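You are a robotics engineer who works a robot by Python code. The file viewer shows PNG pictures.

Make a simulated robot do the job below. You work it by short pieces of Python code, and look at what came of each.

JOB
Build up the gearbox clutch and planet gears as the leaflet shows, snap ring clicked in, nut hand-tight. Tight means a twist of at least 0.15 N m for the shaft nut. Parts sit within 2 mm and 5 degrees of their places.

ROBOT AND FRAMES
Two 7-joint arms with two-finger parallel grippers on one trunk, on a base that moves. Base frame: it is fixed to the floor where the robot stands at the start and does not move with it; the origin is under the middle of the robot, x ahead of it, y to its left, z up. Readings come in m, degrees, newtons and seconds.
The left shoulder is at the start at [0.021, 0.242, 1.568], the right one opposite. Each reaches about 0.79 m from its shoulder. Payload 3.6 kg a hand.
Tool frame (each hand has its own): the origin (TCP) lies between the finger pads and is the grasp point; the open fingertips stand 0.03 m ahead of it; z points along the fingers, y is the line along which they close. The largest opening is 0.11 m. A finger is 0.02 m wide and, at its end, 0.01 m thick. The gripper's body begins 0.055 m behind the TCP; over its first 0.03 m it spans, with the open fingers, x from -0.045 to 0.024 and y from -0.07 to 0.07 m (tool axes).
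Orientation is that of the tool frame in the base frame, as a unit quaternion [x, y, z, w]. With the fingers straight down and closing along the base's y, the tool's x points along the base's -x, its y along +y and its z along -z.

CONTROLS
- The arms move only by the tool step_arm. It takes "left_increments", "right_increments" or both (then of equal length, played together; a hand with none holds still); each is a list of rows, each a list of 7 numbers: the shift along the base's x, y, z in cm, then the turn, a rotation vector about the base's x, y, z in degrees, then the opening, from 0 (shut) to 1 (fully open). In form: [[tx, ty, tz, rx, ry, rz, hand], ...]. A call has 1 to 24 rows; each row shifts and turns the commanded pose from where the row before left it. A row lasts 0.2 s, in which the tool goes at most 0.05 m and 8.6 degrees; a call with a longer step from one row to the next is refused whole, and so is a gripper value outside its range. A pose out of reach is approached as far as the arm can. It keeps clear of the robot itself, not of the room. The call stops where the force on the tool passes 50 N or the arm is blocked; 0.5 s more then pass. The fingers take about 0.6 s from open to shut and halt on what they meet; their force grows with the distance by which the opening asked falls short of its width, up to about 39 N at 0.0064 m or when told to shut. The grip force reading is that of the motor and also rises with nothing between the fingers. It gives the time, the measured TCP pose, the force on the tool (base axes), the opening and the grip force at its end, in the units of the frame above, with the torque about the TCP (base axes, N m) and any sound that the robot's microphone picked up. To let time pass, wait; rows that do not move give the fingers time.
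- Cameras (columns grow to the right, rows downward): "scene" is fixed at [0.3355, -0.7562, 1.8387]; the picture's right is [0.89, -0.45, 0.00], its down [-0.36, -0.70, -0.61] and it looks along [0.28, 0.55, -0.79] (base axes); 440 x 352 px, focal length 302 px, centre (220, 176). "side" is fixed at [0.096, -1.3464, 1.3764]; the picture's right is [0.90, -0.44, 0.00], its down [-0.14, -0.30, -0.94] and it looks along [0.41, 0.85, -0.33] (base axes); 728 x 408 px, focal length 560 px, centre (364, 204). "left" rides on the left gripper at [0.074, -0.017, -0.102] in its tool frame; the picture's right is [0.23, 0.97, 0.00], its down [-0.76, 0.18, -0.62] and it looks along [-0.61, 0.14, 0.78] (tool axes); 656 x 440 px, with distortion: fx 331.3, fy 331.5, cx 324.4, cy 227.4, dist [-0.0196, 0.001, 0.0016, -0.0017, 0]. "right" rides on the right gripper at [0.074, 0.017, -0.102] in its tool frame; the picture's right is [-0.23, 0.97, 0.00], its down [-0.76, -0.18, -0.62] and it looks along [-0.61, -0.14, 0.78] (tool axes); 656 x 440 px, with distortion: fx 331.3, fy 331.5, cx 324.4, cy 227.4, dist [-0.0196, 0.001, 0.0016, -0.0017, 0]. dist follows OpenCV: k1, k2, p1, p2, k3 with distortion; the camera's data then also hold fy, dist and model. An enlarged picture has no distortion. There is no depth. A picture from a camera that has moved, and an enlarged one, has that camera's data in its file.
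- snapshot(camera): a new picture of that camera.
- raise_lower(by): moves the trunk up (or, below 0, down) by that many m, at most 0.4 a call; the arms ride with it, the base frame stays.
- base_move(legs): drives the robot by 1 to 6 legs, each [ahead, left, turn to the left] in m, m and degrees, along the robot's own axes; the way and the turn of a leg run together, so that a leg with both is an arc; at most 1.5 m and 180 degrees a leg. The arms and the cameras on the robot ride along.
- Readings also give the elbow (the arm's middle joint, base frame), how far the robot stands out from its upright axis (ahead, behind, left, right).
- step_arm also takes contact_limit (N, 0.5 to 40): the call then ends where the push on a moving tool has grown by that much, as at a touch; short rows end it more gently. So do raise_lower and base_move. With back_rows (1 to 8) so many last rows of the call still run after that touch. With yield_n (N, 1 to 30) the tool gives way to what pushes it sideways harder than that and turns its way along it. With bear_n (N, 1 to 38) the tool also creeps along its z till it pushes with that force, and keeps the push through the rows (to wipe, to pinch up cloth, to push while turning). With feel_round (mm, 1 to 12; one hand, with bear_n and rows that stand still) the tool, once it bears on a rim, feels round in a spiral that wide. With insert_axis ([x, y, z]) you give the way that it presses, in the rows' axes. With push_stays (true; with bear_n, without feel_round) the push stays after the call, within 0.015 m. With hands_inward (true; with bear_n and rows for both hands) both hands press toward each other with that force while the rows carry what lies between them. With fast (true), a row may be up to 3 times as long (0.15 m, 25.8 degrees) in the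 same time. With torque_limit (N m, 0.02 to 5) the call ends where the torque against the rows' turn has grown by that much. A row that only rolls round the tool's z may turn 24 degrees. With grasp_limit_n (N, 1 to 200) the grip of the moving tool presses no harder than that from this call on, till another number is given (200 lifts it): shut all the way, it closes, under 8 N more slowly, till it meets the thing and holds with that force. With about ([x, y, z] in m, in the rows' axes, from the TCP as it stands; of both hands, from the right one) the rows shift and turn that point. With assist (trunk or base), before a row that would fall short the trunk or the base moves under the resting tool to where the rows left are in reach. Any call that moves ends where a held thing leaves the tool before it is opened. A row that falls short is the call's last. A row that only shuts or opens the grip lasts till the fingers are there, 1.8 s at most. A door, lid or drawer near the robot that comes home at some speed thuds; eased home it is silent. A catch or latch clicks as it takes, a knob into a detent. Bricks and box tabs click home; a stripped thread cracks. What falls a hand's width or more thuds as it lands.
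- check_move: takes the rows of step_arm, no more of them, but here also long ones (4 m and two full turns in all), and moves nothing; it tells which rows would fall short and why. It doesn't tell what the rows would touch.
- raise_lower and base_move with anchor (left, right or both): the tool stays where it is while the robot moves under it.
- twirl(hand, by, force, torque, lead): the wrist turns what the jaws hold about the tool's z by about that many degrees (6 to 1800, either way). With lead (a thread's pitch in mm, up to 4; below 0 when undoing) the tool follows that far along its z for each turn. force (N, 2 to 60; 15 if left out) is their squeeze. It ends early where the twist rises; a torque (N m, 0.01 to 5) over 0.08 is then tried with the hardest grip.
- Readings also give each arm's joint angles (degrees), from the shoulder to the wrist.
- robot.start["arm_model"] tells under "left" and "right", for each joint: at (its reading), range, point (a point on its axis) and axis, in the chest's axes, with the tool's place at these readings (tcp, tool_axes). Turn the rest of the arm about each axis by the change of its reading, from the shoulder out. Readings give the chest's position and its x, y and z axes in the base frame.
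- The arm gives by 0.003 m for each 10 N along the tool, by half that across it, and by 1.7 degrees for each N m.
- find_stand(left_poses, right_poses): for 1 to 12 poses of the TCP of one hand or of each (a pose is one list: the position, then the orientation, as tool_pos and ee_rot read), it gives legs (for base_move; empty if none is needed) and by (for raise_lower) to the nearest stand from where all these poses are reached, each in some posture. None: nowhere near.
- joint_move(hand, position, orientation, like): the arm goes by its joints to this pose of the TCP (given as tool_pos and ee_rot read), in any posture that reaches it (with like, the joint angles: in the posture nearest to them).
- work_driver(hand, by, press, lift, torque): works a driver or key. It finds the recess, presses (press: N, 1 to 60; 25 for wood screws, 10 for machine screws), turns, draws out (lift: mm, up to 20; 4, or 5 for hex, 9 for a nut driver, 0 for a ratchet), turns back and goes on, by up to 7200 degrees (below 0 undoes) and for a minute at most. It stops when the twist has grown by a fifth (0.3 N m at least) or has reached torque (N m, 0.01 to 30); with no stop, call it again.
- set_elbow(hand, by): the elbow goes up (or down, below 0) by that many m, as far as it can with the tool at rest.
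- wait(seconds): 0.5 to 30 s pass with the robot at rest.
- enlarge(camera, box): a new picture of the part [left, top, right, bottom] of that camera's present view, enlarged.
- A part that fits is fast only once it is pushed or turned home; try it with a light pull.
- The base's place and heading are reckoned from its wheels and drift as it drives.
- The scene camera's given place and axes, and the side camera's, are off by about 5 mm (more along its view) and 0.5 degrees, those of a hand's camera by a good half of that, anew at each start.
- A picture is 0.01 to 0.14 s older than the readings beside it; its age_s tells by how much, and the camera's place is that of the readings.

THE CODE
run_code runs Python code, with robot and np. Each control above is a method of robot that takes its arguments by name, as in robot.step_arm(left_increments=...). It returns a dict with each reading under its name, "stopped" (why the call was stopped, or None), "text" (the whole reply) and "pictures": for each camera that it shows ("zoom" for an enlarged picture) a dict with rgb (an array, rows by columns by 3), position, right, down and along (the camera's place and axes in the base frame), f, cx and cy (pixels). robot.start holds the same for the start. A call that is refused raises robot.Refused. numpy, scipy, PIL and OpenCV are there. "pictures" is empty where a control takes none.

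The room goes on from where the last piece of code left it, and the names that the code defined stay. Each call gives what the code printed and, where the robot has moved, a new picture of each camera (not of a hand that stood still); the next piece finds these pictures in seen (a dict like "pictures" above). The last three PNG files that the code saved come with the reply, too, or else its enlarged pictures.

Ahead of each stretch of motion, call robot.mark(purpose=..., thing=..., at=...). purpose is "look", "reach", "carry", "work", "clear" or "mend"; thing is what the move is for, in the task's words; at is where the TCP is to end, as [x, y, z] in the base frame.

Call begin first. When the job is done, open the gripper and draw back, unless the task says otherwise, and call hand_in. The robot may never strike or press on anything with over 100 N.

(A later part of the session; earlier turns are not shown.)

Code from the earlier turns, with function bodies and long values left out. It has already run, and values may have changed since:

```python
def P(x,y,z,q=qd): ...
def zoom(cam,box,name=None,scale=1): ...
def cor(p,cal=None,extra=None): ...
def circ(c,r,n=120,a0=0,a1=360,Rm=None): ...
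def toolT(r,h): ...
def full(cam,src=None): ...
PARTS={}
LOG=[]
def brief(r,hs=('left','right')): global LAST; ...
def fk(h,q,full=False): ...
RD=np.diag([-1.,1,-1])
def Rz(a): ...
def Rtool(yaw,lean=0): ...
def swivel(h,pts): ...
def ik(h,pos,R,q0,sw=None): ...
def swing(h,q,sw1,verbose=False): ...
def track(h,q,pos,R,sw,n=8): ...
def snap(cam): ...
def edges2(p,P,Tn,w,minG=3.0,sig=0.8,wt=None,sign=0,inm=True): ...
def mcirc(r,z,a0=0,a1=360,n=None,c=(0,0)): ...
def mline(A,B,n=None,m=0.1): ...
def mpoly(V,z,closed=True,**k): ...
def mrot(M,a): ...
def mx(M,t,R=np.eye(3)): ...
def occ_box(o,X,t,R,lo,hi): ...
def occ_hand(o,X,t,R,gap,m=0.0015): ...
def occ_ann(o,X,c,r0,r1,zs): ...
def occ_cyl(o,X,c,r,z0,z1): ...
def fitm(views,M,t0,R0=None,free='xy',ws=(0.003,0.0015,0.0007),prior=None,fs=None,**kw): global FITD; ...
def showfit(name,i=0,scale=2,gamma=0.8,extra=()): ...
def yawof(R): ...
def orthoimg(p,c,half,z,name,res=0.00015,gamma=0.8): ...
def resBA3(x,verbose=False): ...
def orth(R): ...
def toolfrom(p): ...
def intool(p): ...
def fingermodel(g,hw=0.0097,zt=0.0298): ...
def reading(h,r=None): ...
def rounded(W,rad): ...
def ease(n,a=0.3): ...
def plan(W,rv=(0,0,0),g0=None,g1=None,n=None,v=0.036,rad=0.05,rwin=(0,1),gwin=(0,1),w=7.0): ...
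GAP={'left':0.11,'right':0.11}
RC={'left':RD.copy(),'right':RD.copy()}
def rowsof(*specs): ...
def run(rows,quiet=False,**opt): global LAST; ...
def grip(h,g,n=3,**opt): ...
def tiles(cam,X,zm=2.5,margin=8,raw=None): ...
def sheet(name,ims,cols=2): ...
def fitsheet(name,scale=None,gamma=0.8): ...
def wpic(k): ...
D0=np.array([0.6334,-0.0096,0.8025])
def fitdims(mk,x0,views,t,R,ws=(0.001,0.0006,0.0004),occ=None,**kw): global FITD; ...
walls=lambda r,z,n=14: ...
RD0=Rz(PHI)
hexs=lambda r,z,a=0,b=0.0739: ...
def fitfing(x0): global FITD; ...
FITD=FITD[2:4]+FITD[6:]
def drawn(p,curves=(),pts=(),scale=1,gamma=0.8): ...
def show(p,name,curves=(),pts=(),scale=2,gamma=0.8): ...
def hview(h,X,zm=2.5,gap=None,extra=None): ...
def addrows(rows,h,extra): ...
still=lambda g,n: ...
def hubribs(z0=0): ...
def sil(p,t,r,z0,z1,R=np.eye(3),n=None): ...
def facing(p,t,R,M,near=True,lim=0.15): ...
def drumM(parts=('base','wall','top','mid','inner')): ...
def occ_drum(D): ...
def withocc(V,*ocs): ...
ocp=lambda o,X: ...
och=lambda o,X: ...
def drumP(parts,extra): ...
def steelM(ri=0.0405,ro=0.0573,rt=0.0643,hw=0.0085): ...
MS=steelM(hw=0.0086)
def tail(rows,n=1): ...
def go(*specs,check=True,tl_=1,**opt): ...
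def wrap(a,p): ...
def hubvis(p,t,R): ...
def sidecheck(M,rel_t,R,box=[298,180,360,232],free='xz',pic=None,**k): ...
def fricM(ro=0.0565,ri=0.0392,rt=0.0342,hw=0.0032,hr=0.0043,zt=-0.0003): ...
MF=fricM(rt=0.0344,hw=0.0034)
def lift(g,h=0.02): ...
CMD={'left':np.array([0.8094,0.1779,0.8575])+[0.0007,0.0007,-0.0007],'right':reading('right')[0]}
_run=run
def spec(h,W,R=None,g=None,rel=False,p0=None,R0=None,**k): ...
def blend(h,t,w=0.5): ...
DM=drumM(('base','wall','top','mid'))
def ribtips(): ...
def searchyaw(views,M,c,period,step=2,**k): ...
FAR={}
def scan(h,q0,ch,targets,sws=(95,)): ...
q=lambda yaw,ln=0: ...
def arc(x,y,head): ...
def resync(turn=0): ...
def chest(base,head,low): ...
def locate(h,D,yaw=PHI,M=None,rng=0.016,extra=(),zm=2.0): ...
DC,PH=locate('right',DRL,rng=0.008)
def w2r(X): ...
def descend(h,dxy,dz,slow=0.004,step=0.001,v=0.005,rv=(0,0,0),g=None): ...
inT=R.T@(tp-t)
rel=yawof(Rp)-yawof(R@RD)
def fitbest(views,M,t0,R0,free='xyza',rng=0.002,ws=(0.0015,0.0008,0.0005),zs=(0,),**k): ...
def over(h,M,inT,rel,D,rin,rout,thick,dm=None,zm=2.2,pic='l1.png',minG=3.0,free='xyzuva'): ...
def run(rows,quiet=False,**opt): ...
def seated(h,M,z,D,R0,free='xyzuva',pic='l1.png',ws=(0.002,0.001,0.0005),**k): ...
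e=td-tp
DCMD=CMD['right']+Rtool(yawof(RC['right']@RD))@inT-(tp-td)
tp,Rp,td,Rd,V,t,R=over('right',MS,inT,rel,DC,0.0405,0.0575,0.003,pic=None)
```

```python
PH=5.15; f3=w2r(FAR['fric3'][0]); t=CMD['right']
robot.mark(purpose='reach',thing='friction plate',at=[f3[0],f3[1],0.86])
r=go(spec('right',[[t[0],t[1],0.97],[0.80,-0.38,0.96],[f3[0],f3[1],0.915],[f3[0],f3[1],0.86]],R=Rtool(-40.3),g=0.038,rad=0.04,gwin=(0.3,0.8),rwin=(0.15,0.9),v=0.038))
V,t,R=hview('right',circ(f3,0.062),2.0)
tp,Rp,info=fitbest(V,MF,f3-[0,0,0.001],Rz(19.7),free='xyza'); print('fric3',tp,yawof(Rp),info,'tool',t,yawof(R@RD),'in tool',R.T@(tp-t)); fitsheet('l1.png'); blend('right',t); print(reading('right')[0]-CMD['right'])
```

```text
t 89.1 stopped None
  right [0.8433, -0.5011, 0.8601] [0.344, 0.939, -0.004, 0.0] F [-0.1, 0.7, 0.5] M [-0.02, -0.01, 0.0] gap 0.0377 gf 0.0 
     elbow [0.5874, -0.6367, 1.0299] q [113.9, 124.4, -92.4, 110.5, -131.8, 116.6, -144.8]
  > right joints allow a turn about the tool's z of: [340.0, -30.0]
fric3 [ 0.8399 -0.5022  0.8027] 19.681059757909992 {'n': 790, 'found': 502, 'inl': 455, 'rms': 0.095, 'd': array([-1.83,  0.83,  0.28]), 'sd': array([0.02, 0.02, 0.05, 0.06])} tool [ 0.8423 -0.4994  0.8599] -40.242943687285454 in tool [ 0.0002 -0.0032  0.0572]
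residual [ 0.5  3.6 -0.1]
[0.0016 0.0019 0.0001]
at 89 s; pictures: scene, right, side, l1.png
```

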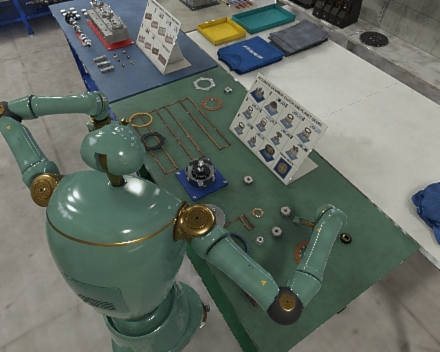

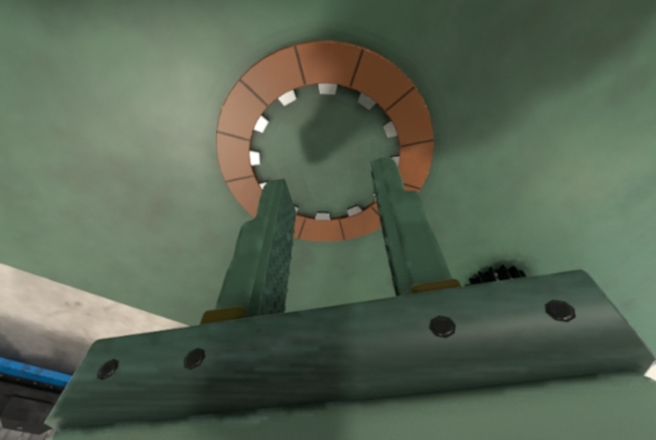

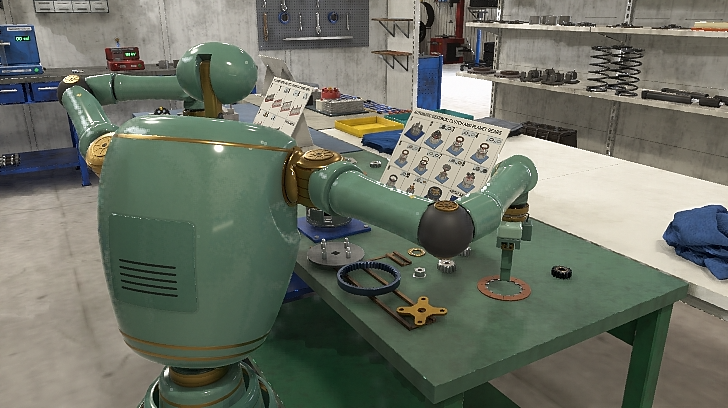

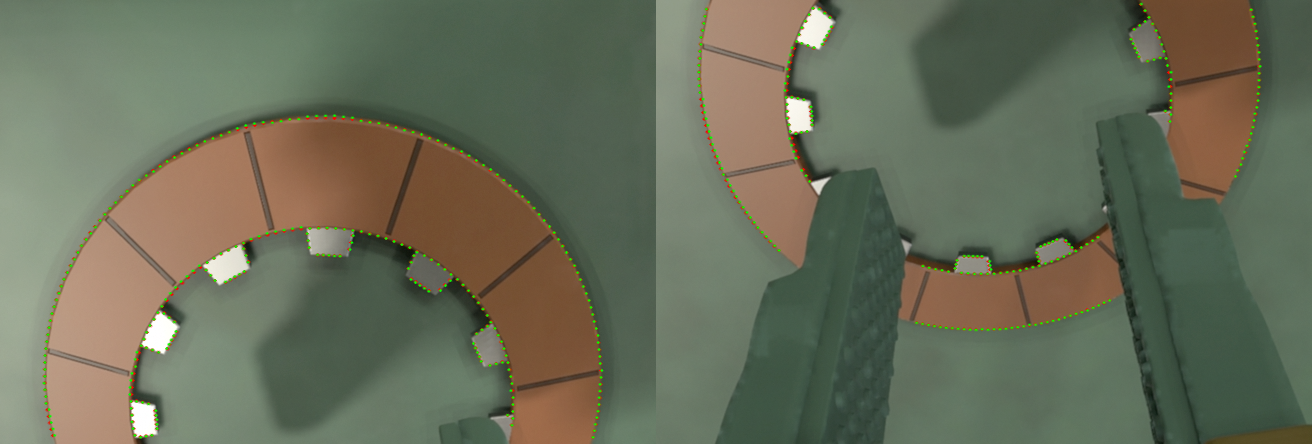

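```python
def level(h): RC[h]=Rtool(yawof(RC[h]@RD))
robot.mark(purpose='reach',thing='friction plate',at=[tp[0],tp[1],0.8305])
r=run(descend('right',[-0.0017,-0.0016],-0.0315,slow=0.005,rv=(0.3,-0.05,0)),contact_limit=3); level('right')
V,t,R=hview('right',circ(tp,0.062),2.0)
tp,Rp,info=fitbest(V,MF,tp,Rp,free='xyza',rng=0.001); off=R.T@(tp-t); print('fric3',tp,yawof(Rp),info['inl'],'tool',yawof(R@RD),'in tool',off)
if np.abs(off[:2]).max()<0.0025 and off[2]<0.0295:
    d=np.clip(tp-t,-0.002,0.002)*100
    r=run({'right_increments':[[d[0]*0.7,d[1]*0.7,-0.06,0,0,0,0.042/0.11]]+still(0.046,1)+still(0.0505,2)+lift(0.0505)})
    V,t,R=hview('right',circ(reading('right')[0]-[0,0,0.028],0.062),2.0)
    tp,Rp,info=fitm(V,MF,t+R@[0,0,0.028],Rp,free='xyzuva',ws=(0.002,0.0015,0.0007)); print('fric3',tp,yawof(Rp),info,'tool',t,yawof(R@RD),'in tool',R.T@(tp-t)); fitsheet('l1.png')
```

```text
t 92.0 stopped stopped in row 11 (right hand): the force on the tool changed by as much as was asked; the commanded pose now lies on the row's line, as far along as the tool got
  right [0.8402, -0.503, 0.8301] [0.343, 0.939, 0.0, -0.001] F [-1.1, 0.3, 1.1] M [-0.03, 0.08, -0.01] gap 0.0377 gf 0.0 
     elbow [0.5812, -0.6378, 1.0163] q [116.7, 125.7, -98.3, 110.6, -131.8, 111.6, -142.9]
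  > right joints allow a turn about the tool's z of: [330.0, -40.0]
  > stopped in row 11 (right hand): the force on the tool changed by as much as was asked; the commanded pose now lies on the row's line, as far along as the tool got
fric3 [ 0.8407 -0.5039  0.8027] 19.757161293793523 442 tool -40.11099788141892 in tool [-0.0003 -0.0008  0.0272]
t 94.5 stopped None
  right [0.8403, -0.5014, 0.8489] [0.342, 0.94, 0.0, 0.001] F [1.3, -0.4, -1.0] M [0.02, 0.01, -0.01] gap 0.0474 gf 0.0 
     elbow [0.5861, -0.6374, 1.022] q [114.0, 125.5, -93.7, 110.9, -130.7, 114.1, -144.0]
  > right joints allow a turn about the tool's z of: [340.0, -30.0]
fric3 [ 0.8408 -0.5021  0.8225] 19.81268875829019 {'n': 668, 'found': 450, 'inl': 377, 'rms': 0.121, 'd': array([ 0.4 , -0.32,  0.75,  0.  , -0.05,  0.06]), 'sd': array([0.03, 0.03, 0.08, 0.11, 0.12, 0.08])} tool [ 0.8404 -0.5018  0.8498] -40.14199322041305 in tool [-0.0005  0.      0.0272]
at 95 s; pictures: scene, right, side, l1.png
```

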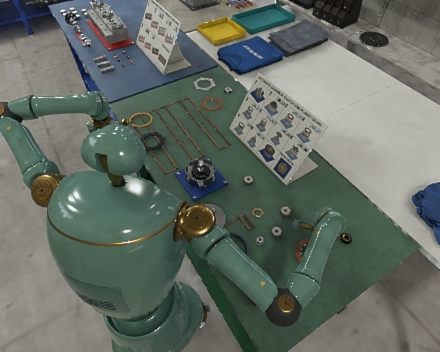

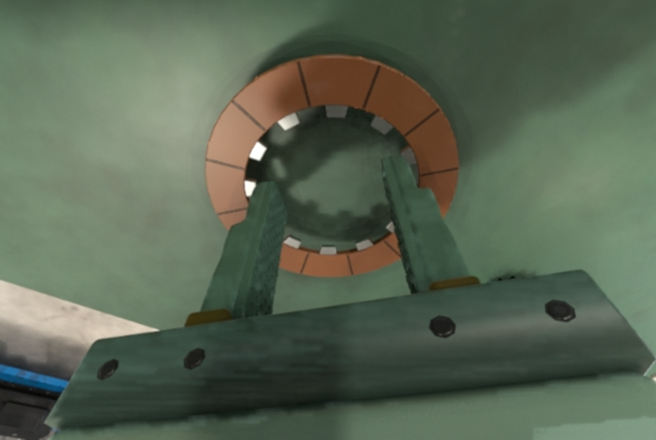

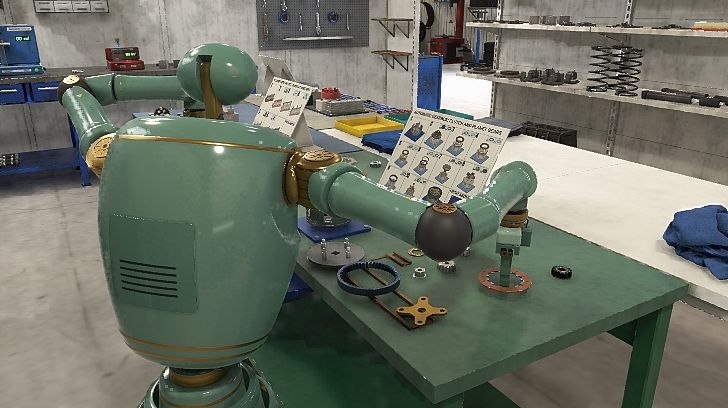

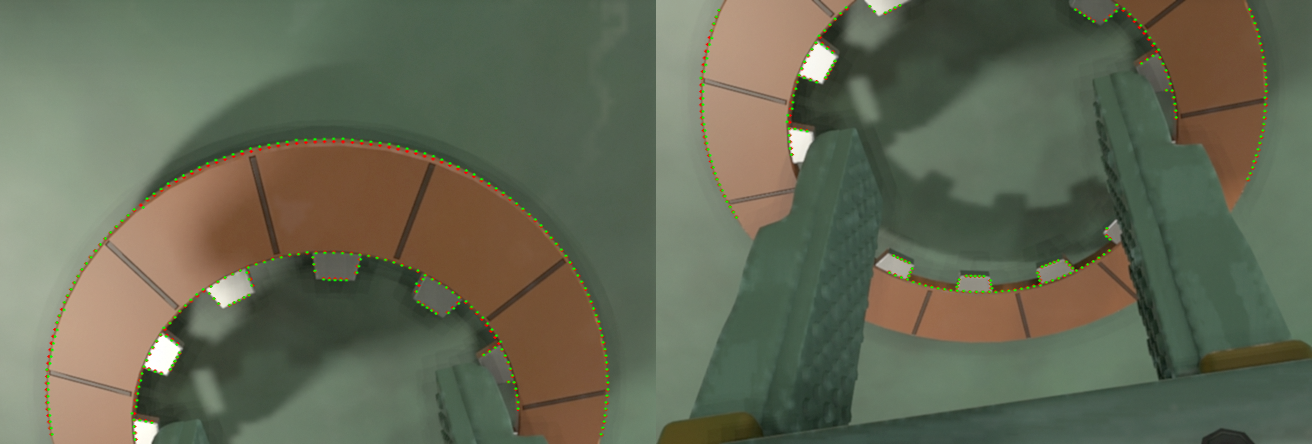

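```python
inT=R.T@(tp-t); rel=yawof(Rp)-yawof(R@RD); yw=PH-rel+30; print(yw)
DCMD=np.array([0.6345,-0.0110,0.801])
tgt=DCMD+[0,0,0.079]-Rtool(yw)@inT
robot.mark(purpose='carry',thing='friction plate',at=list(tgt))
t=CMD['right']
r=go(spec('right',[[t[0]-0.005,t[1]+0.02,0.91],[0.76,-0.30,0.966],[tgt[0]+0.006,tgt[1]-0.015,0.968],[tgt[0],tgt[1],0.955],tgt],R=Rtool(yw),rad=0.06,rwin=(0.15,0.85),v=0.037))
tp,Rp,td,Rd,V,t,R=over('right',MF,inT,rel,DC,0.034,0.0567,0.003); blend('right',t)
sp=cor(zoom('side',[312,205,346,228])); show(sp,'l2.png',[mx(ribtips(),D0,RD0)],gamma=0.5)
```

```text
-24.804681978703236
t 99.7 stopped None
  right [0.6348, -0.0077, 0.9063] [0.216, 0.976, -0.001, 0.001] F [0.0, -0.6, -0.3] M [0.0, -0.02, -0.01] gap 0.0473 gf 0.1 
     elbow [0.7858, -0.2487, 1.0459] q [105.9, 36.2, -78.9, 116.2, -129.7, 124.2, -70.0]
  > right joints allow a turn about the tool's z of: [260.0, -110.0]
part [ 0.6353 -0.0085  0.8794] yaw 34.71 tilt [-0.23  0.05] 300 351 in tool [-0.0006  0.      0.0271]
drum [ 0.6352 -0.0107  0.8005] yaw 4.98 {'n': 1212, 'found': 246, 'inl': 206, 'rms': 0.143, 'd': array([-0.07, -1.  ,  0.16]), 'sd': array([0.03, 0.04, 0.07, 0.04])}
part - drum [ 0.05  2.21 78.9 ] yaw diff 29.73
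residual [ 0.6  2.6 -0.7]
at 100 s; pictures: scene, right, side, l1.png, l2.png
```

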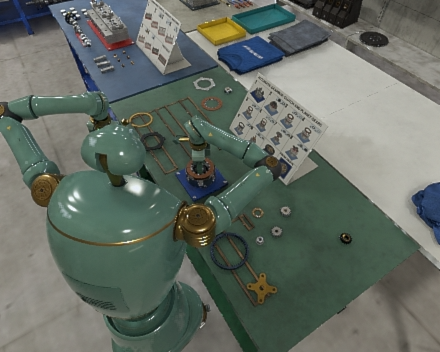

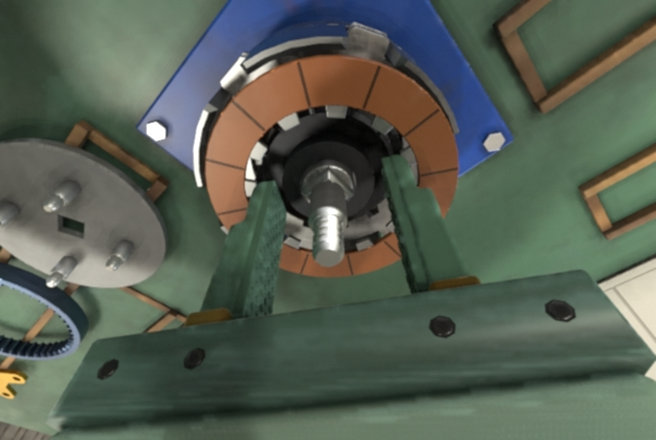

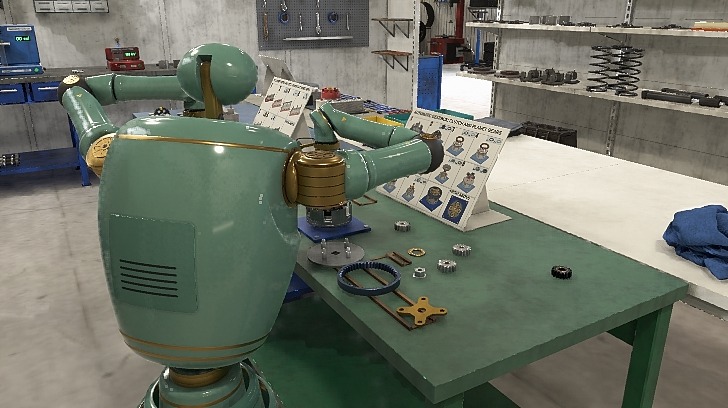

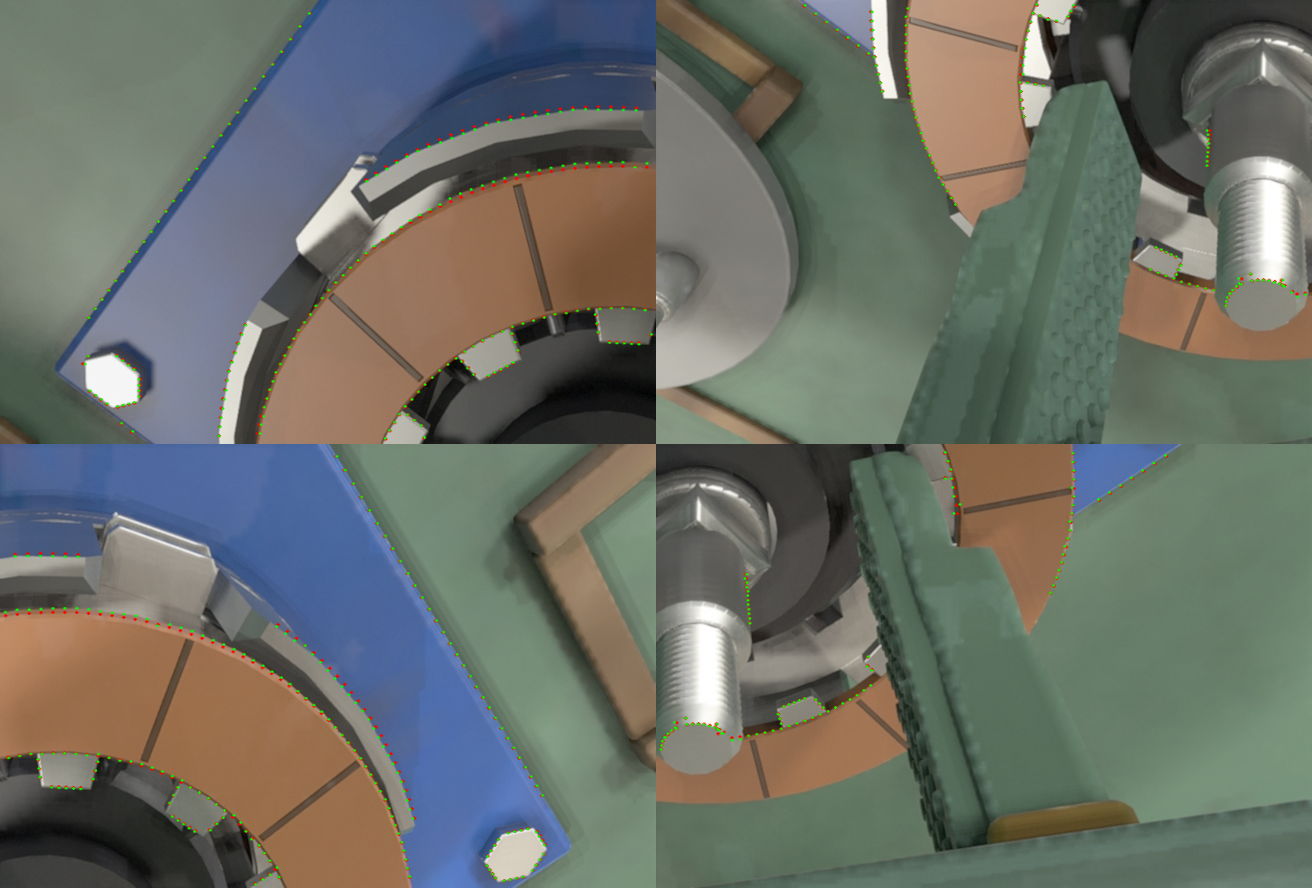

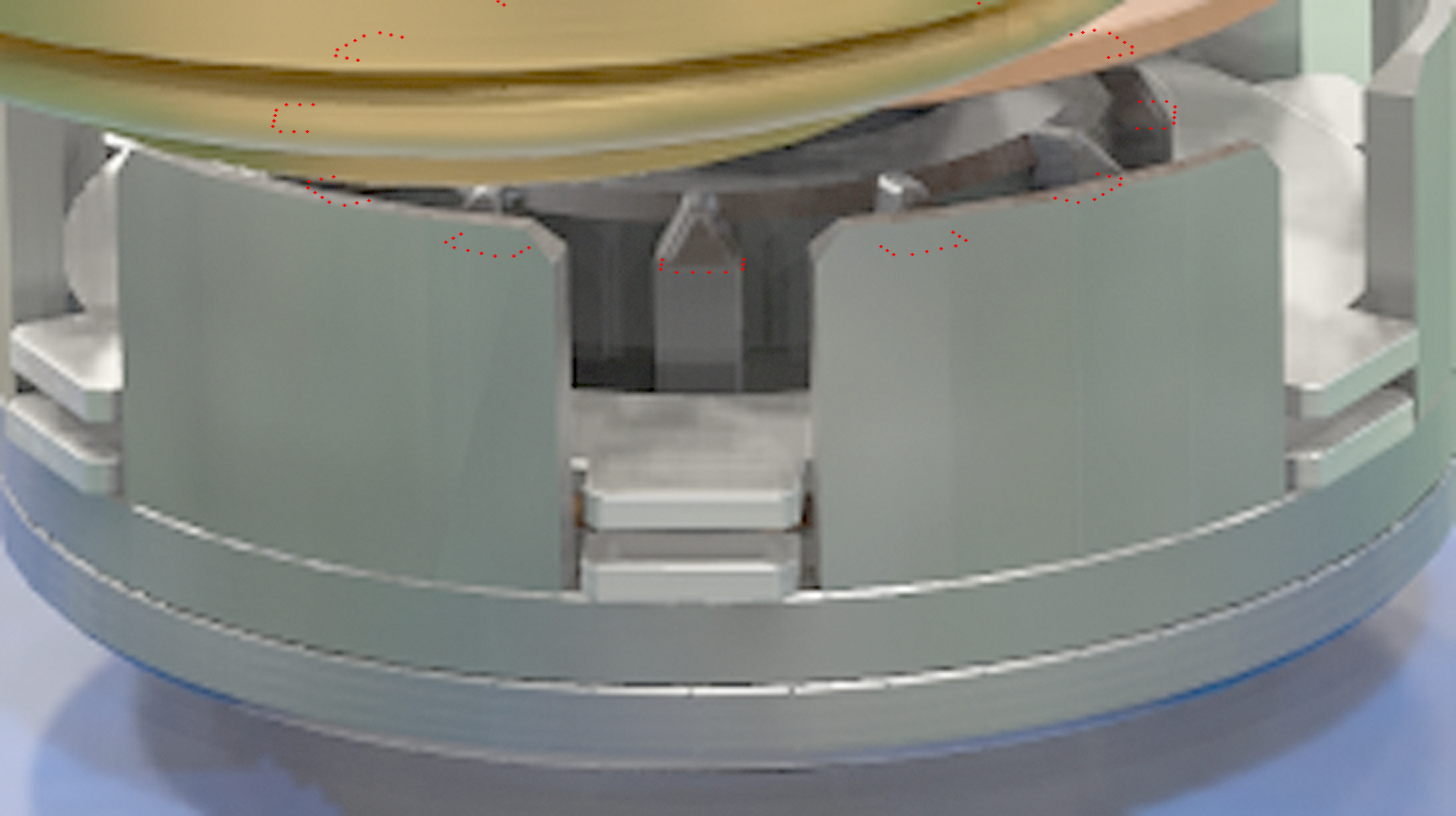

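```python
robot.mark(purpose='carry',thing='friction plate',at=[td[0],td[1],td[2]+0.094])
g=GAP['right']/0.11
rows={'right_increments':[[0,-0.04,-0.15,0,0,0,g],[0,-0.04,-0.15,0,0,0,g],[0,0,-0.15,0,0,0,g]]+[[0,0,-0.255,0,0,0,g]]*3}
r=run(rows,contact_limit=4)
tp,Rp,td,Rd,V,t,R=over('right',MF,inT,rel,DC,0.034,0.0567,0.003,pic=None)
if (tp-td)[2]<0.0685:
    robot.mark(purpose='clear',thing='friction plate',at=list(reading('right')[0]))
    r=grip('right',0.0448,3)
    seated('right',MF,0.050,td,Rz(PH))
zoom('side',[298,195,360,235],'l2.png',2);
```

```text
t 101.2 stopped None
  right [0.6337, -0.011, 0.8953] [0.216, 0.976, -0.001, 0.001] F [1.0, 0.1, -0.8] M [0.0, 0.0, 0.02] gap 0.0473 gf 0.1 
     elbow [0.7854, -0.2529, 1.0402] q [104.5, 36.7, -79.4, 117.0, -130.5, 123.0, -69.2]
  > right joints allow a turn about the tool's z of: [260.0, -110.0]
part [ 0.6348 -0.0086  0.8687] yaw 34.81 tilt [-0.05 -0.04] 324 362 in tool [-0.0007  0.      0.0272]
drum [ 0.6349 -0.0085  0.8009] yaw 5.04 {'n': 1176, 'found': 220, 'inl': 163, 'rms': 0.108, 'd': array([-0.4 ,  1.22,  0.48]), 'sd': array([0.03, 0.03, 0.07, 0.03])}
part - drum [-0.1  -0.19 67.8 ] yaw diff 29.77
t 102.2 stopped None
  right [0.6339, -0.0107, 0.8952] [0.216, 0.976, -0.001, 0.001] F [0.1, 1.4, -0.3] M [0.0, 0.0, 0.03] gap 0.0443 gf 0.2 
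     elbow [0.7854, -0.2529, 1.0402] q [104.5, 36.7, -79.5, 116.9, -130.5, 122.9, -69.3]
  > right joints allow a turn about the tool's z of: [260.0, -110.0]
drum [ 0.6351 -0.0088  0.8011] 5.539411916287616 {'n': 592, 'found': 193, 'inl': 174, 'rms': 0.11, 'd': array([ 0.23, -0.33,  0.23]), 'sd': array([0.04, 0.03, 0.08, 0.11])}
part - drum [-0.62  0.81 49.75] yaw -0.44 {'n': 422, 'found': 346, 'inl': 301, 'rms': 0.137, 'd': array([-0.62,  0.81, -0.25,  0.12, -0.34, -0.05]), 'sd': array([0.04, 0.04, 0.07, 0.12, 0.1 , 0.09])}
at 102 s; pictures: scene, right, side, l1.png, l2.png
```

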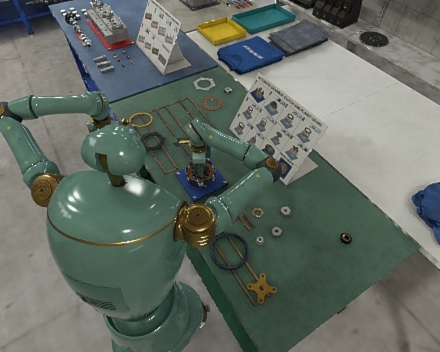

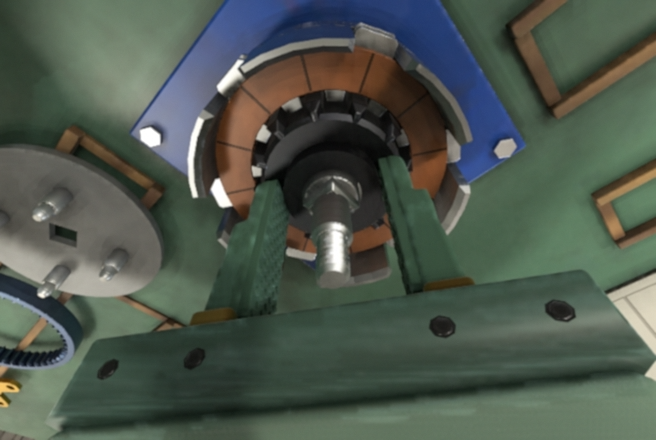

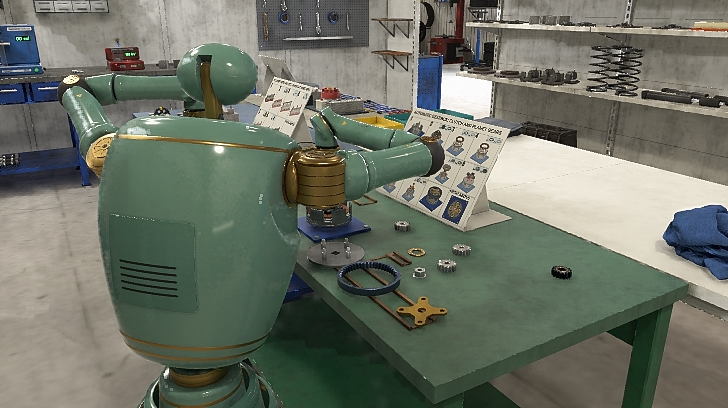

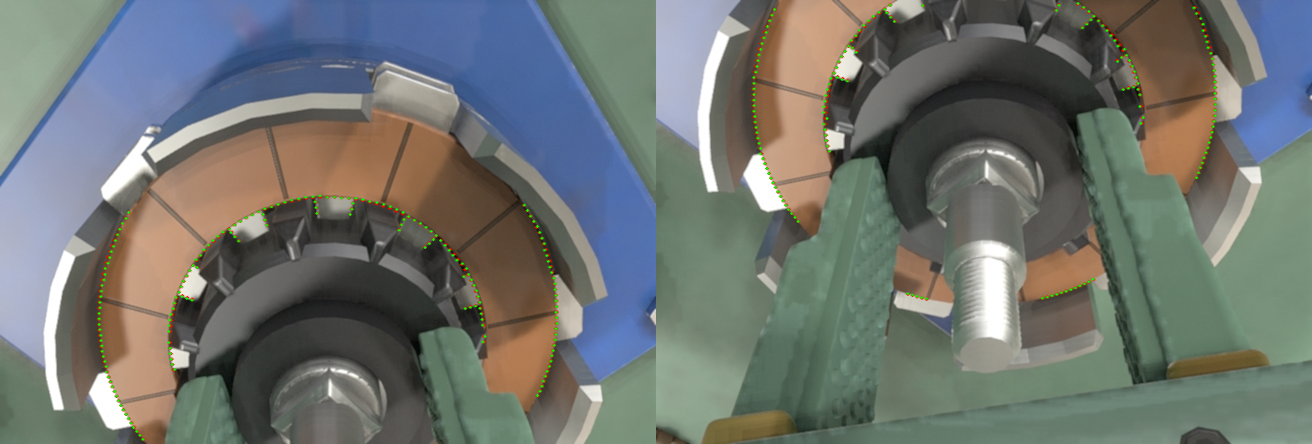

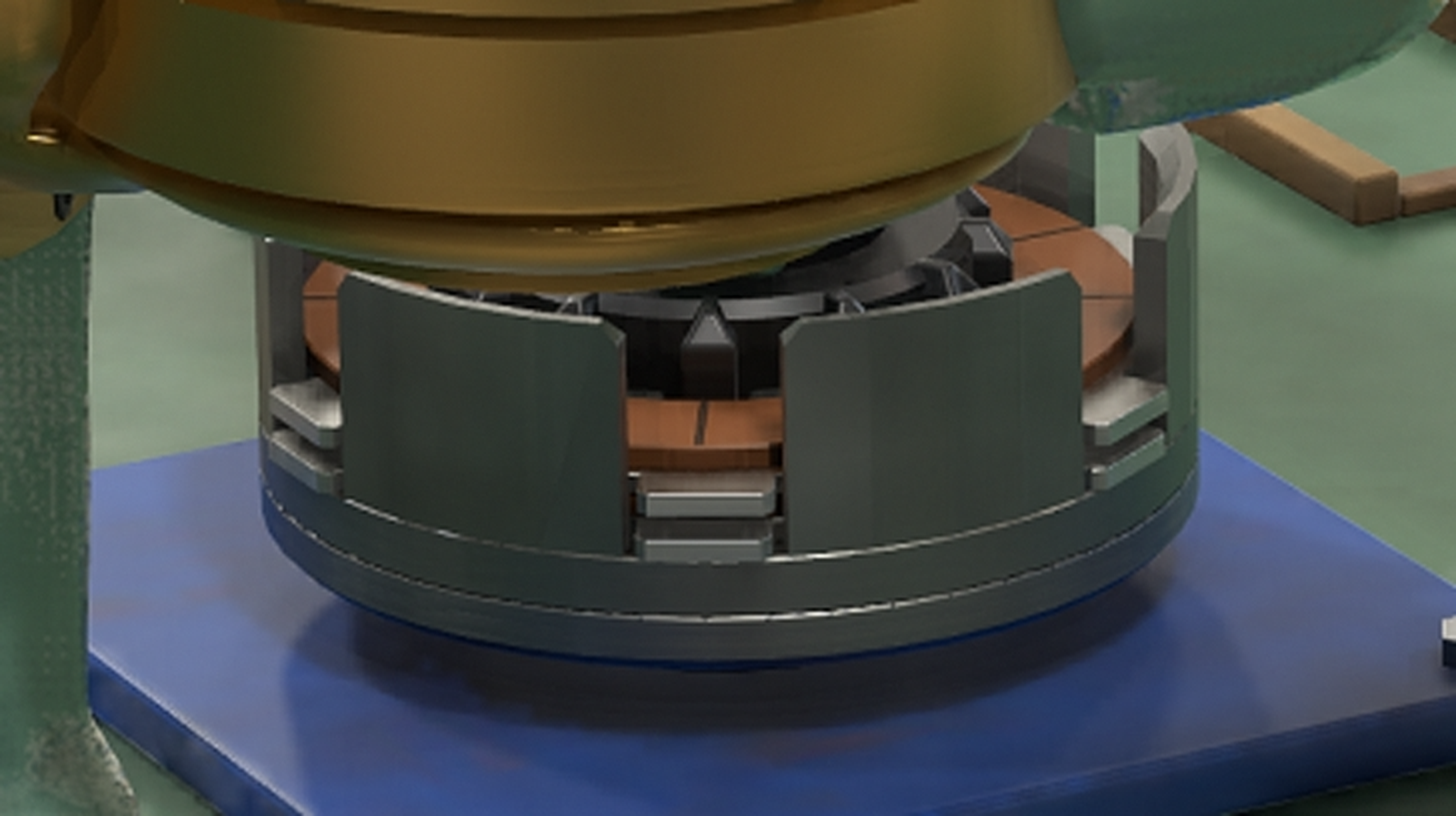

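```python
scan('left',LAST['left_joint angles'],chest((0.183,0.32),-42,0.51),[('park',(0.63,0.21,0.98),-42),('steel2 hi',(0.941,0.609,0.88),0),('steel2',(0.941,0.609,0.83),0),('drum hi',(0.635,-0.009,0.968),-17),('drum',(0.635,-0.009,0.89),-17),('fric2',(0.901,0.429,0.83),-8),('pl4',(1.031,0.49,0.835),0)])
scan('left',LAST['left_joint angles'],chest((0.183,0.32),-42,0.56),[('park',(0.63,0.21,0.98),-42),('pl4',(1.031,0.49,0.835),0)])
scan('left',LAST['left_joint angles'],chest((0.183,0.32),-42,0.32),[('park',(0.63,0.21,0.98),-42),('press',(0.52,0.3,0.835),-20),('press hi',(0.53,0.27,0.93),-20),('drum hi',(0.635,-0.009,0.968),-17),('drum',(0.635,-0.009,0.885),-17),('snap',(0.52,0.472,0.835),5),('snap hi',(0.53,0.45,0.88),5),('mid',(0.58,0.25,0.96),5)])
print(robot.find_stand(left_poses=[P(0.941,0.609,0.83,q(0)),P(0.635,-0.009,0.9,q(-17)),P(1.031,0.49,0.835,q(0))])['text'])
```

```text
95 park [ 132   56  -92  129  153 -118  114] err 0.000 elbow [0.73 0.48 1.13] sh [0.43 0.42 1.05]
95 steel2 hi [ 24 102 -24  63 138 -98  40] err 0.000 elbow [0.65 0.63 1.1 ] sh [0.43 0.42 1.05]
95 steel2 [ 26  98 -28  63 133 -92  38] err 0.000 elbow [0.66 0.64 1.08] sh [0.43 0.42 1.05]
95 drum hi [ -59  147   90  101  133 -101  125] err 0.043 elbow [0.73 0.35 1.12] sh [0.43 0.42 1.05]
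95 drum [-66 147  87 103 123 -94 123] err 0.041 elbow [0.74 0.34 1.08] sh [0.43 0.42 1.05]
95 fric2 [-15 100  18  90 126 -90  64] err 0.000 elbow [0.68 0.61 1.09] sh [0.43 0.42 1.05]
95 pl4 [-66 122  52  22 151 -98  33] err 0.001 elbow [0.74 0.48 1.05] sh [0.43 0.42 1.05]
95 park [ 151   55  -97  128  164 -119  113] err 0.000 elbow [0.73 0.48 1.12] sh [0.45 0.4  0.99]
95 pl4 [ 133   65 -130   37  144 -104   42] err 0.000 elbow [0.74 0.51 1.03] sh [0.45 0.4  0.99]
95 park [ 92  52 -99 119 111 -97  97] err 0.000 elbow [0.7  0.49 1.22] sh [0.39 0.46 1.24]
95 press [  65   54 -107  131   72  -87  134] err 0.000 elbow [0.67 0.52 1.13] sh [0.39 0.46 1.24]
95 press hi [  82   53 -105  139   93  -95  139] err 0.000 elbow [0.69 0.5  1.18] sh [0.39 0.46 1.24]
95 drum hi [ 90  11 -96  65 117 -97 109] err 0.000 elbow [0.64 0.28 1.2 ] sh [0.39 0.46 1.24]
95 drum [ 82   7 -99  56 109 -87 101] err 0.000 elbow [0.62 0.27 1.16] sh [0.39 0.46 1.24]
95 snap [-51  63   2 141  57 -85 118] err 0.000 elbow [0.5  0.74 1.14] sh [0.39 0.46 1.24]
95 snap hi [-46  72   5 144  71 -88 124] err 0.013 elbow [0.54 0.72 1.16] sh [0.39 0.46 1.24]
95 mid [  88   56 -101  132  104  -96  154] err 0.000 elbow [0.7  0.51 1.21] sh [0.39 0.46 1.24]
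legs: None
by: None
at 102 s; pictures: scene, side
```

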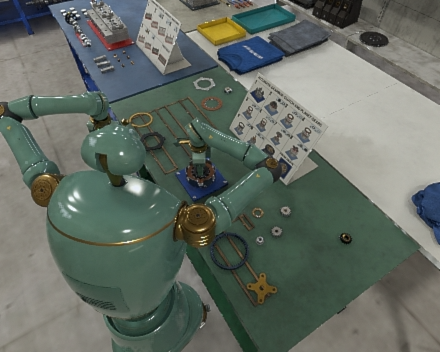

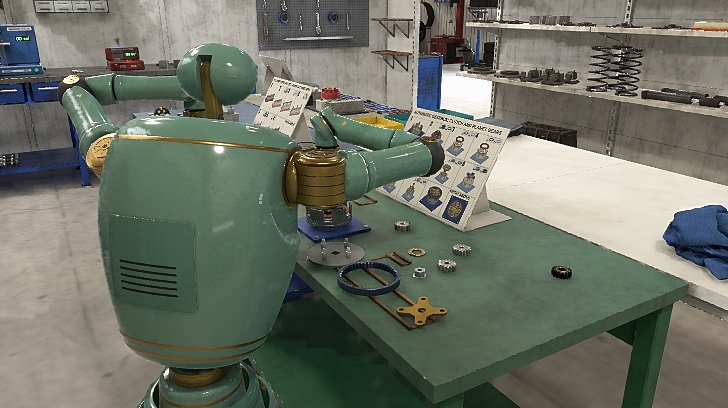

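```python
robot.mark(purpose='clear',thing='friction plate',at=[0.74,-0.195,0.98])
t=CMD['right']
r=go(spec('right',[[t[0],t[1],0.975],[0.74,-0.195,0.98]],g=0.054,rad=0.025,gwin=(0.3,0.7)),tl_=0)
leg=arc(0.213,0.22,-20); print(leg)
robot.mark(purpose='reach',thing='steel plate',at=[0.68,0.285,0.98])
r=robot.base_move(legs=[leg]); brief(r); print(r['robot x, y, heading'],r['chest position']); resync()
```

```text
t 104.8 stopped None
  right [0.7404, -0.1952, 0.9809] [0.216, 0.976, 0.0, -0.002] F [-0.4, 0.2, 0.7] M [0.0, -0.03, 0.01] gap 0.0541 gf 0.1 
     elbow [0.7695, -0.4665, 1.08] q [121.4, 76.4, -79.4, 127.3, -123.0, 136.5, -104.3]
  > right joints allow a turn about the tool's z of: [290.0, -70.0]
[0.11431267422232186, 0.5090462625099748, -67.9]
t 108.2 stopped None
  left [0.679, 0.2794, 0.9813] [0.185, 0.983, 0.0, -0.001] F [0.1, -0.1, 0.2] M [0.0, 0.03, -0.02] gap 0.0481 gf 0.1 
     elbow [0.6577, 0.5657, 1.1599] q [143.4, 54.7, -105.6, 127.1, 150.2, -109.0, 104.5]
  right [0.4645, -0.23, 0.9799] [0.734, 0.679, 0.001, -0.001] F [-0.8, -0.7, 0.2] M [0.01, 0.0, 0.01] gap 0.0541 gf 0.1 
     elbow [0.222, -0.3554, 1.078] q [121.3, 76.4, -79.5, 127.4, -123.0, 136.5, -104.2]
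  > cut short: leg 1
[0.2097, 0.2252, -21.5] [0.3089, 0.1897, 1.054]
at 108 s; pictures: scene, right, left, side
```

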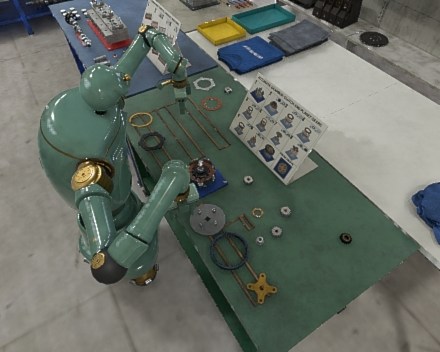

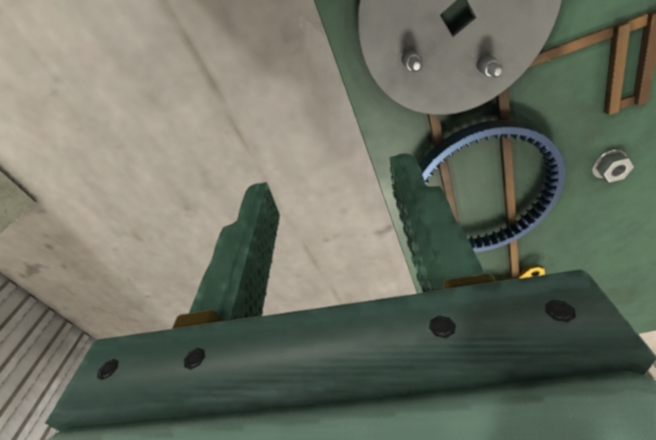

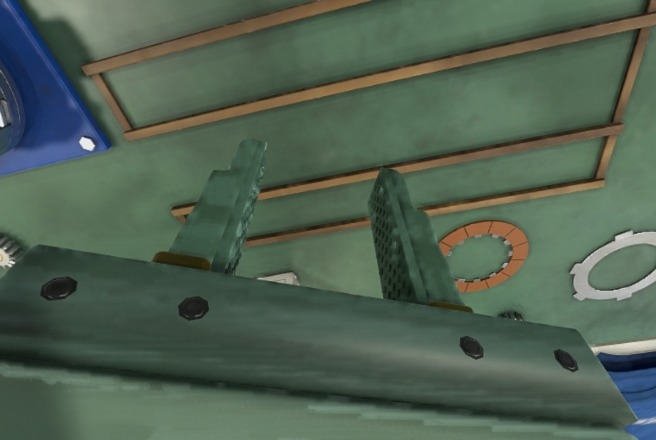

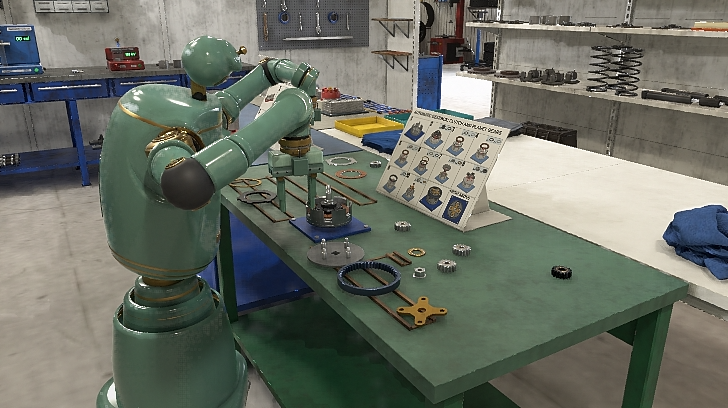

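```python
print(LAST['text'])
zoom('scene',[90,200,190,300],'l2.png',2); zoom('side',[150,290,300,408],'l3.png',1.5)
s2r=w2r(FAR['steel2'][0]); f2r=w2r(FAR['fric2'][0]); print(s2r,f2r)
V,t,R=hview('left',np.vstack([circ(s2r,0.08),circ(f2r,0.08)]),3.0)
def coarse(V,M,c,R0,rng=0.014,step=0.002,minG=8,w=0.001):
    best=None
    for dx in np.arange(-rng,rng+1e-6,step):
        for dy in np.arange(-rng,rng+1e-6,step):
            n=0
            for p,oc in V:
                Wd=mx(M,c+[dx,dy,0],R0); I,m,nn=edges2(p,Wd[:,:3],Wd[:,3:],w,minG=minG); n+=len(I)
            if best is None or n>best[0]: best=(n,np.array(c)+[dx,dy,0])
    return best[1]
for nm,c,M,a in(('fric2',f2r,MF,22.6),('steel2',s2r,MS,22.4)):
    c2=coarse(V,M[::4],c,Rz(a)); tp,Rp,info=fitm(V,M,c2,Rz(a),free='xya',ws=(0.002,0.001)); print(nm,tp,tp-c,yawof(Rp),info); PARTS[nm]=tp
fitsheet('l1.png')
```

```text
time: 108.2
left_tool_pos: [0.679, 0.2794, 0.9813]
left_ee_rot: [0.185, 0.983, 0.0, -0.001]
left_contact_force: [0.1, -0.1, 0.2]
left_wrist_torque: [0.0, 0.03, -0.02]
left_finger_gap: 0.0481
left_finger_force: 0.1
left_joint angles: [143.4, 54.7, -105.6, 127.1, 150.2, -109.0, 104.5]
left_elbow: [0.6577, 0.5657, 1.1599]
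right_tool_pos: [0.4645, -0.23, 0.9799]
right_ee_rot: [0.734, 0.679, 0.001, -0.001]
right_contact_force: [-0.8, -0.7, 0.2]
right_wrist_torque: [0.01, 0.0, 0.01]
right_finger_gap: 0.0541
right_finger_force: 0.1
right_joint angles: [121.3, 76.4, -79.5, 127.4, -123.0, 136.5, -104.2]
right_elbow: [0.222, -0.3554, 1.078]
trunk travel left (down, up): [-0.166, 0.597]
robot x, y, heading: [0.2097, 0.2252, -21.5]
stands out: [0.473, 0.317, 0.548, 0.606]
chest position: [0.3089, 0.1897, 1.054]
chest axes: [[0.8907, -0.3482, -0.2922], [0.3642, 0.9313, 0.0003], [0.272, -0.1067, 0.9564]]
cut short: leg 1
[0.9361 0.6107 0.8034] [0.8978 0.431  0.8034]
fric2 [0.8992 0.4284 0.8034] [ 0.0014 -0.0026  0.    ] 21.979444994666306 {'n': 508, 'found': 427, 'inl': 414, 'rms': 0.113, 'd': array([-0.62, -0.63,  0.  ,  0.  ,  0.  , -0.62]), 'sd': array([0.04, 0.04, 0.12])}
steel2 [0.9394 0.6079 0.8034] [ 0.0033 -0.0028  0.    ] 21.864099717734458 {'n': 712, 'found': 296, 'inl': 220, 'rms': 0.125, 'd': array([-0.67, -0.75,  0.  ,  0.  ,  0.  , -0.54]), 'sd': array([0.06, 0.05, 0.11])}
at 108 s; pictures: l2.png, l3.png, l1.png
```

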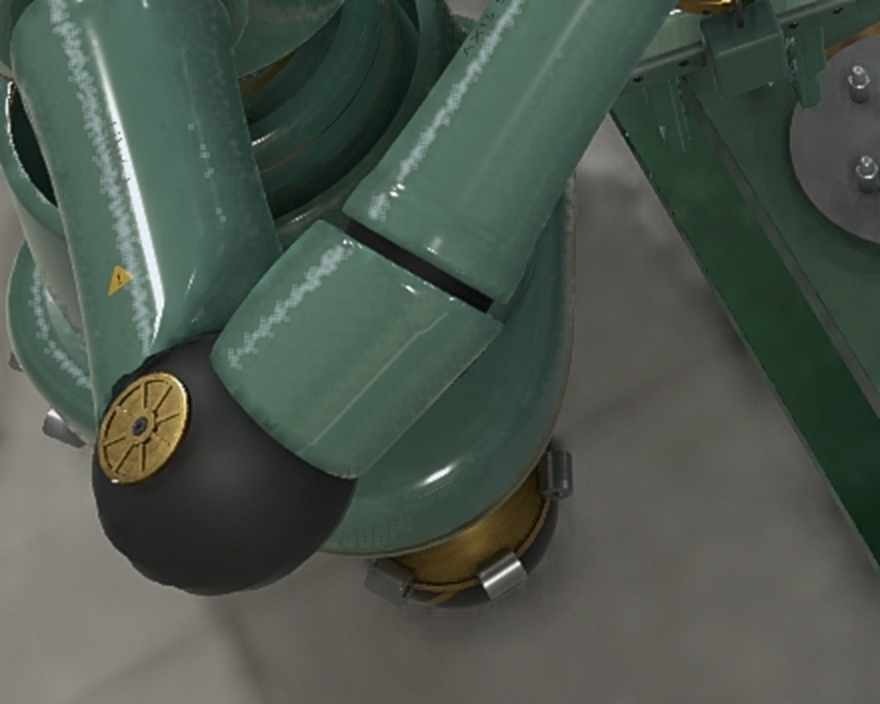

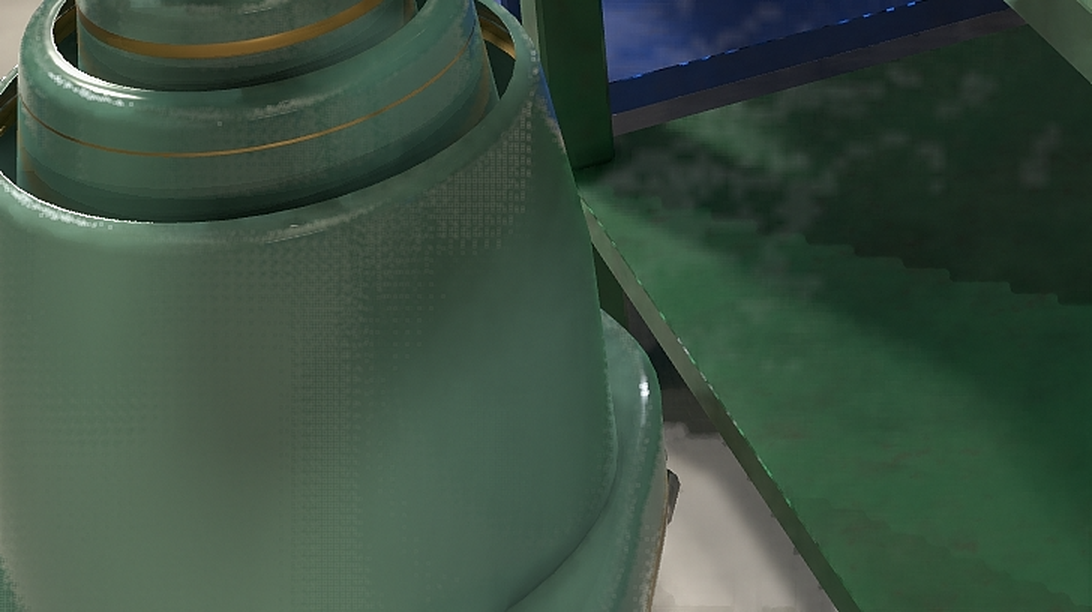

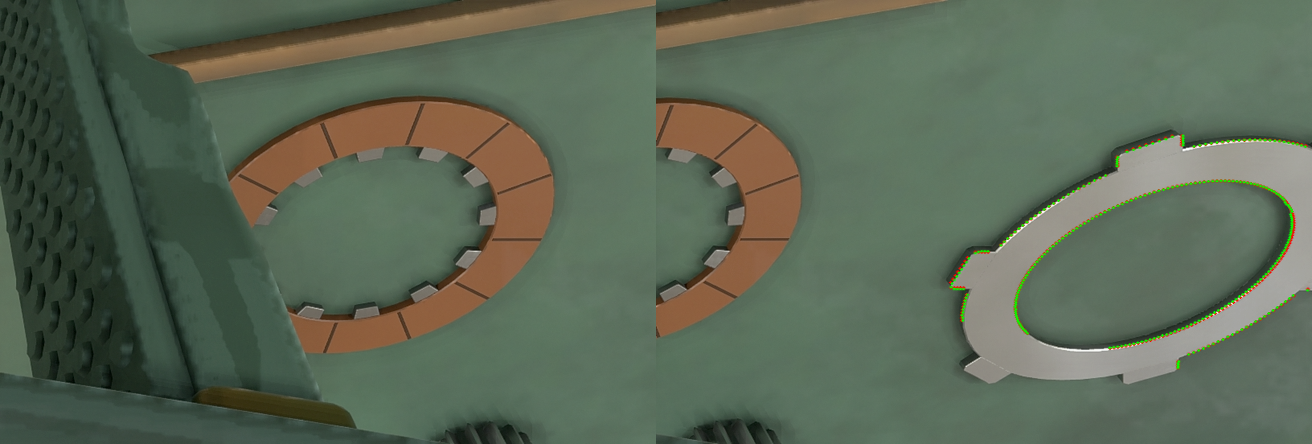

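```python
c=PARTS['steel2']; PH=4.6
robot.mark(purpose='reach',thing='steel plate',at=[c[0],c[1],0.86])
r=go(spec('left',[[c[0]-0.02,c[1]-0.025,0.92],[c[0],c[1],0.89],[c[0],c[1],0.86]],R=Rtool(-10),g=0.0515,rad=0.06))
V,t,R=hview('left',circ(c,0.068),2.0)
tp,Rp,info=fitbest(V,MS,c-[0,0,0.001],Rz(21.9),free='xyza'); print('steel2',tp,yawof(Rp),info,'tool',t,yawof(R@RD),'in tool',R.T@(tp-t)); fitsheet('l1.png'); blend('left',t); print(reading('left')[0]-CMD['left'])
```

```text
t 112.1 stopped None
  left [0.9416, 0.6089, 0.8596] [0.089, 0.996, -0.002, -0.003] F [0.8, 0.5, 0.3] M [-0.03, 0.0, 0.04] gap 0.0517 gf 0.1 
     elbow [0.6518, 0.611, 1.0629] q [115.3, 66.5, -104.5, 51.6, 130.3, -105.4, 28.9]
  > left joints allow a turn about the tool's z of: [200.0, -150.0]
steel2 [0.9399 0.6093 0.8019] 21.927964843376973 {'n': 704, 'found': 464, 'inl': 410, 'rms': 0.111, 'd': array([ 0.49,  1.32, -0.46]), 'sd': array([0.03, 0.02, 0.05, 0.05])} tool [0.9412 0.6085 0.8589] -9.984095400227188 in tool [0.001  0.0008 0.057 ]
residual [ 1.7  0.6 -1.1]
[ 0.0022  0.001  -0.0004]
at 112 s; pictures: scene, left, side, l1.png
```

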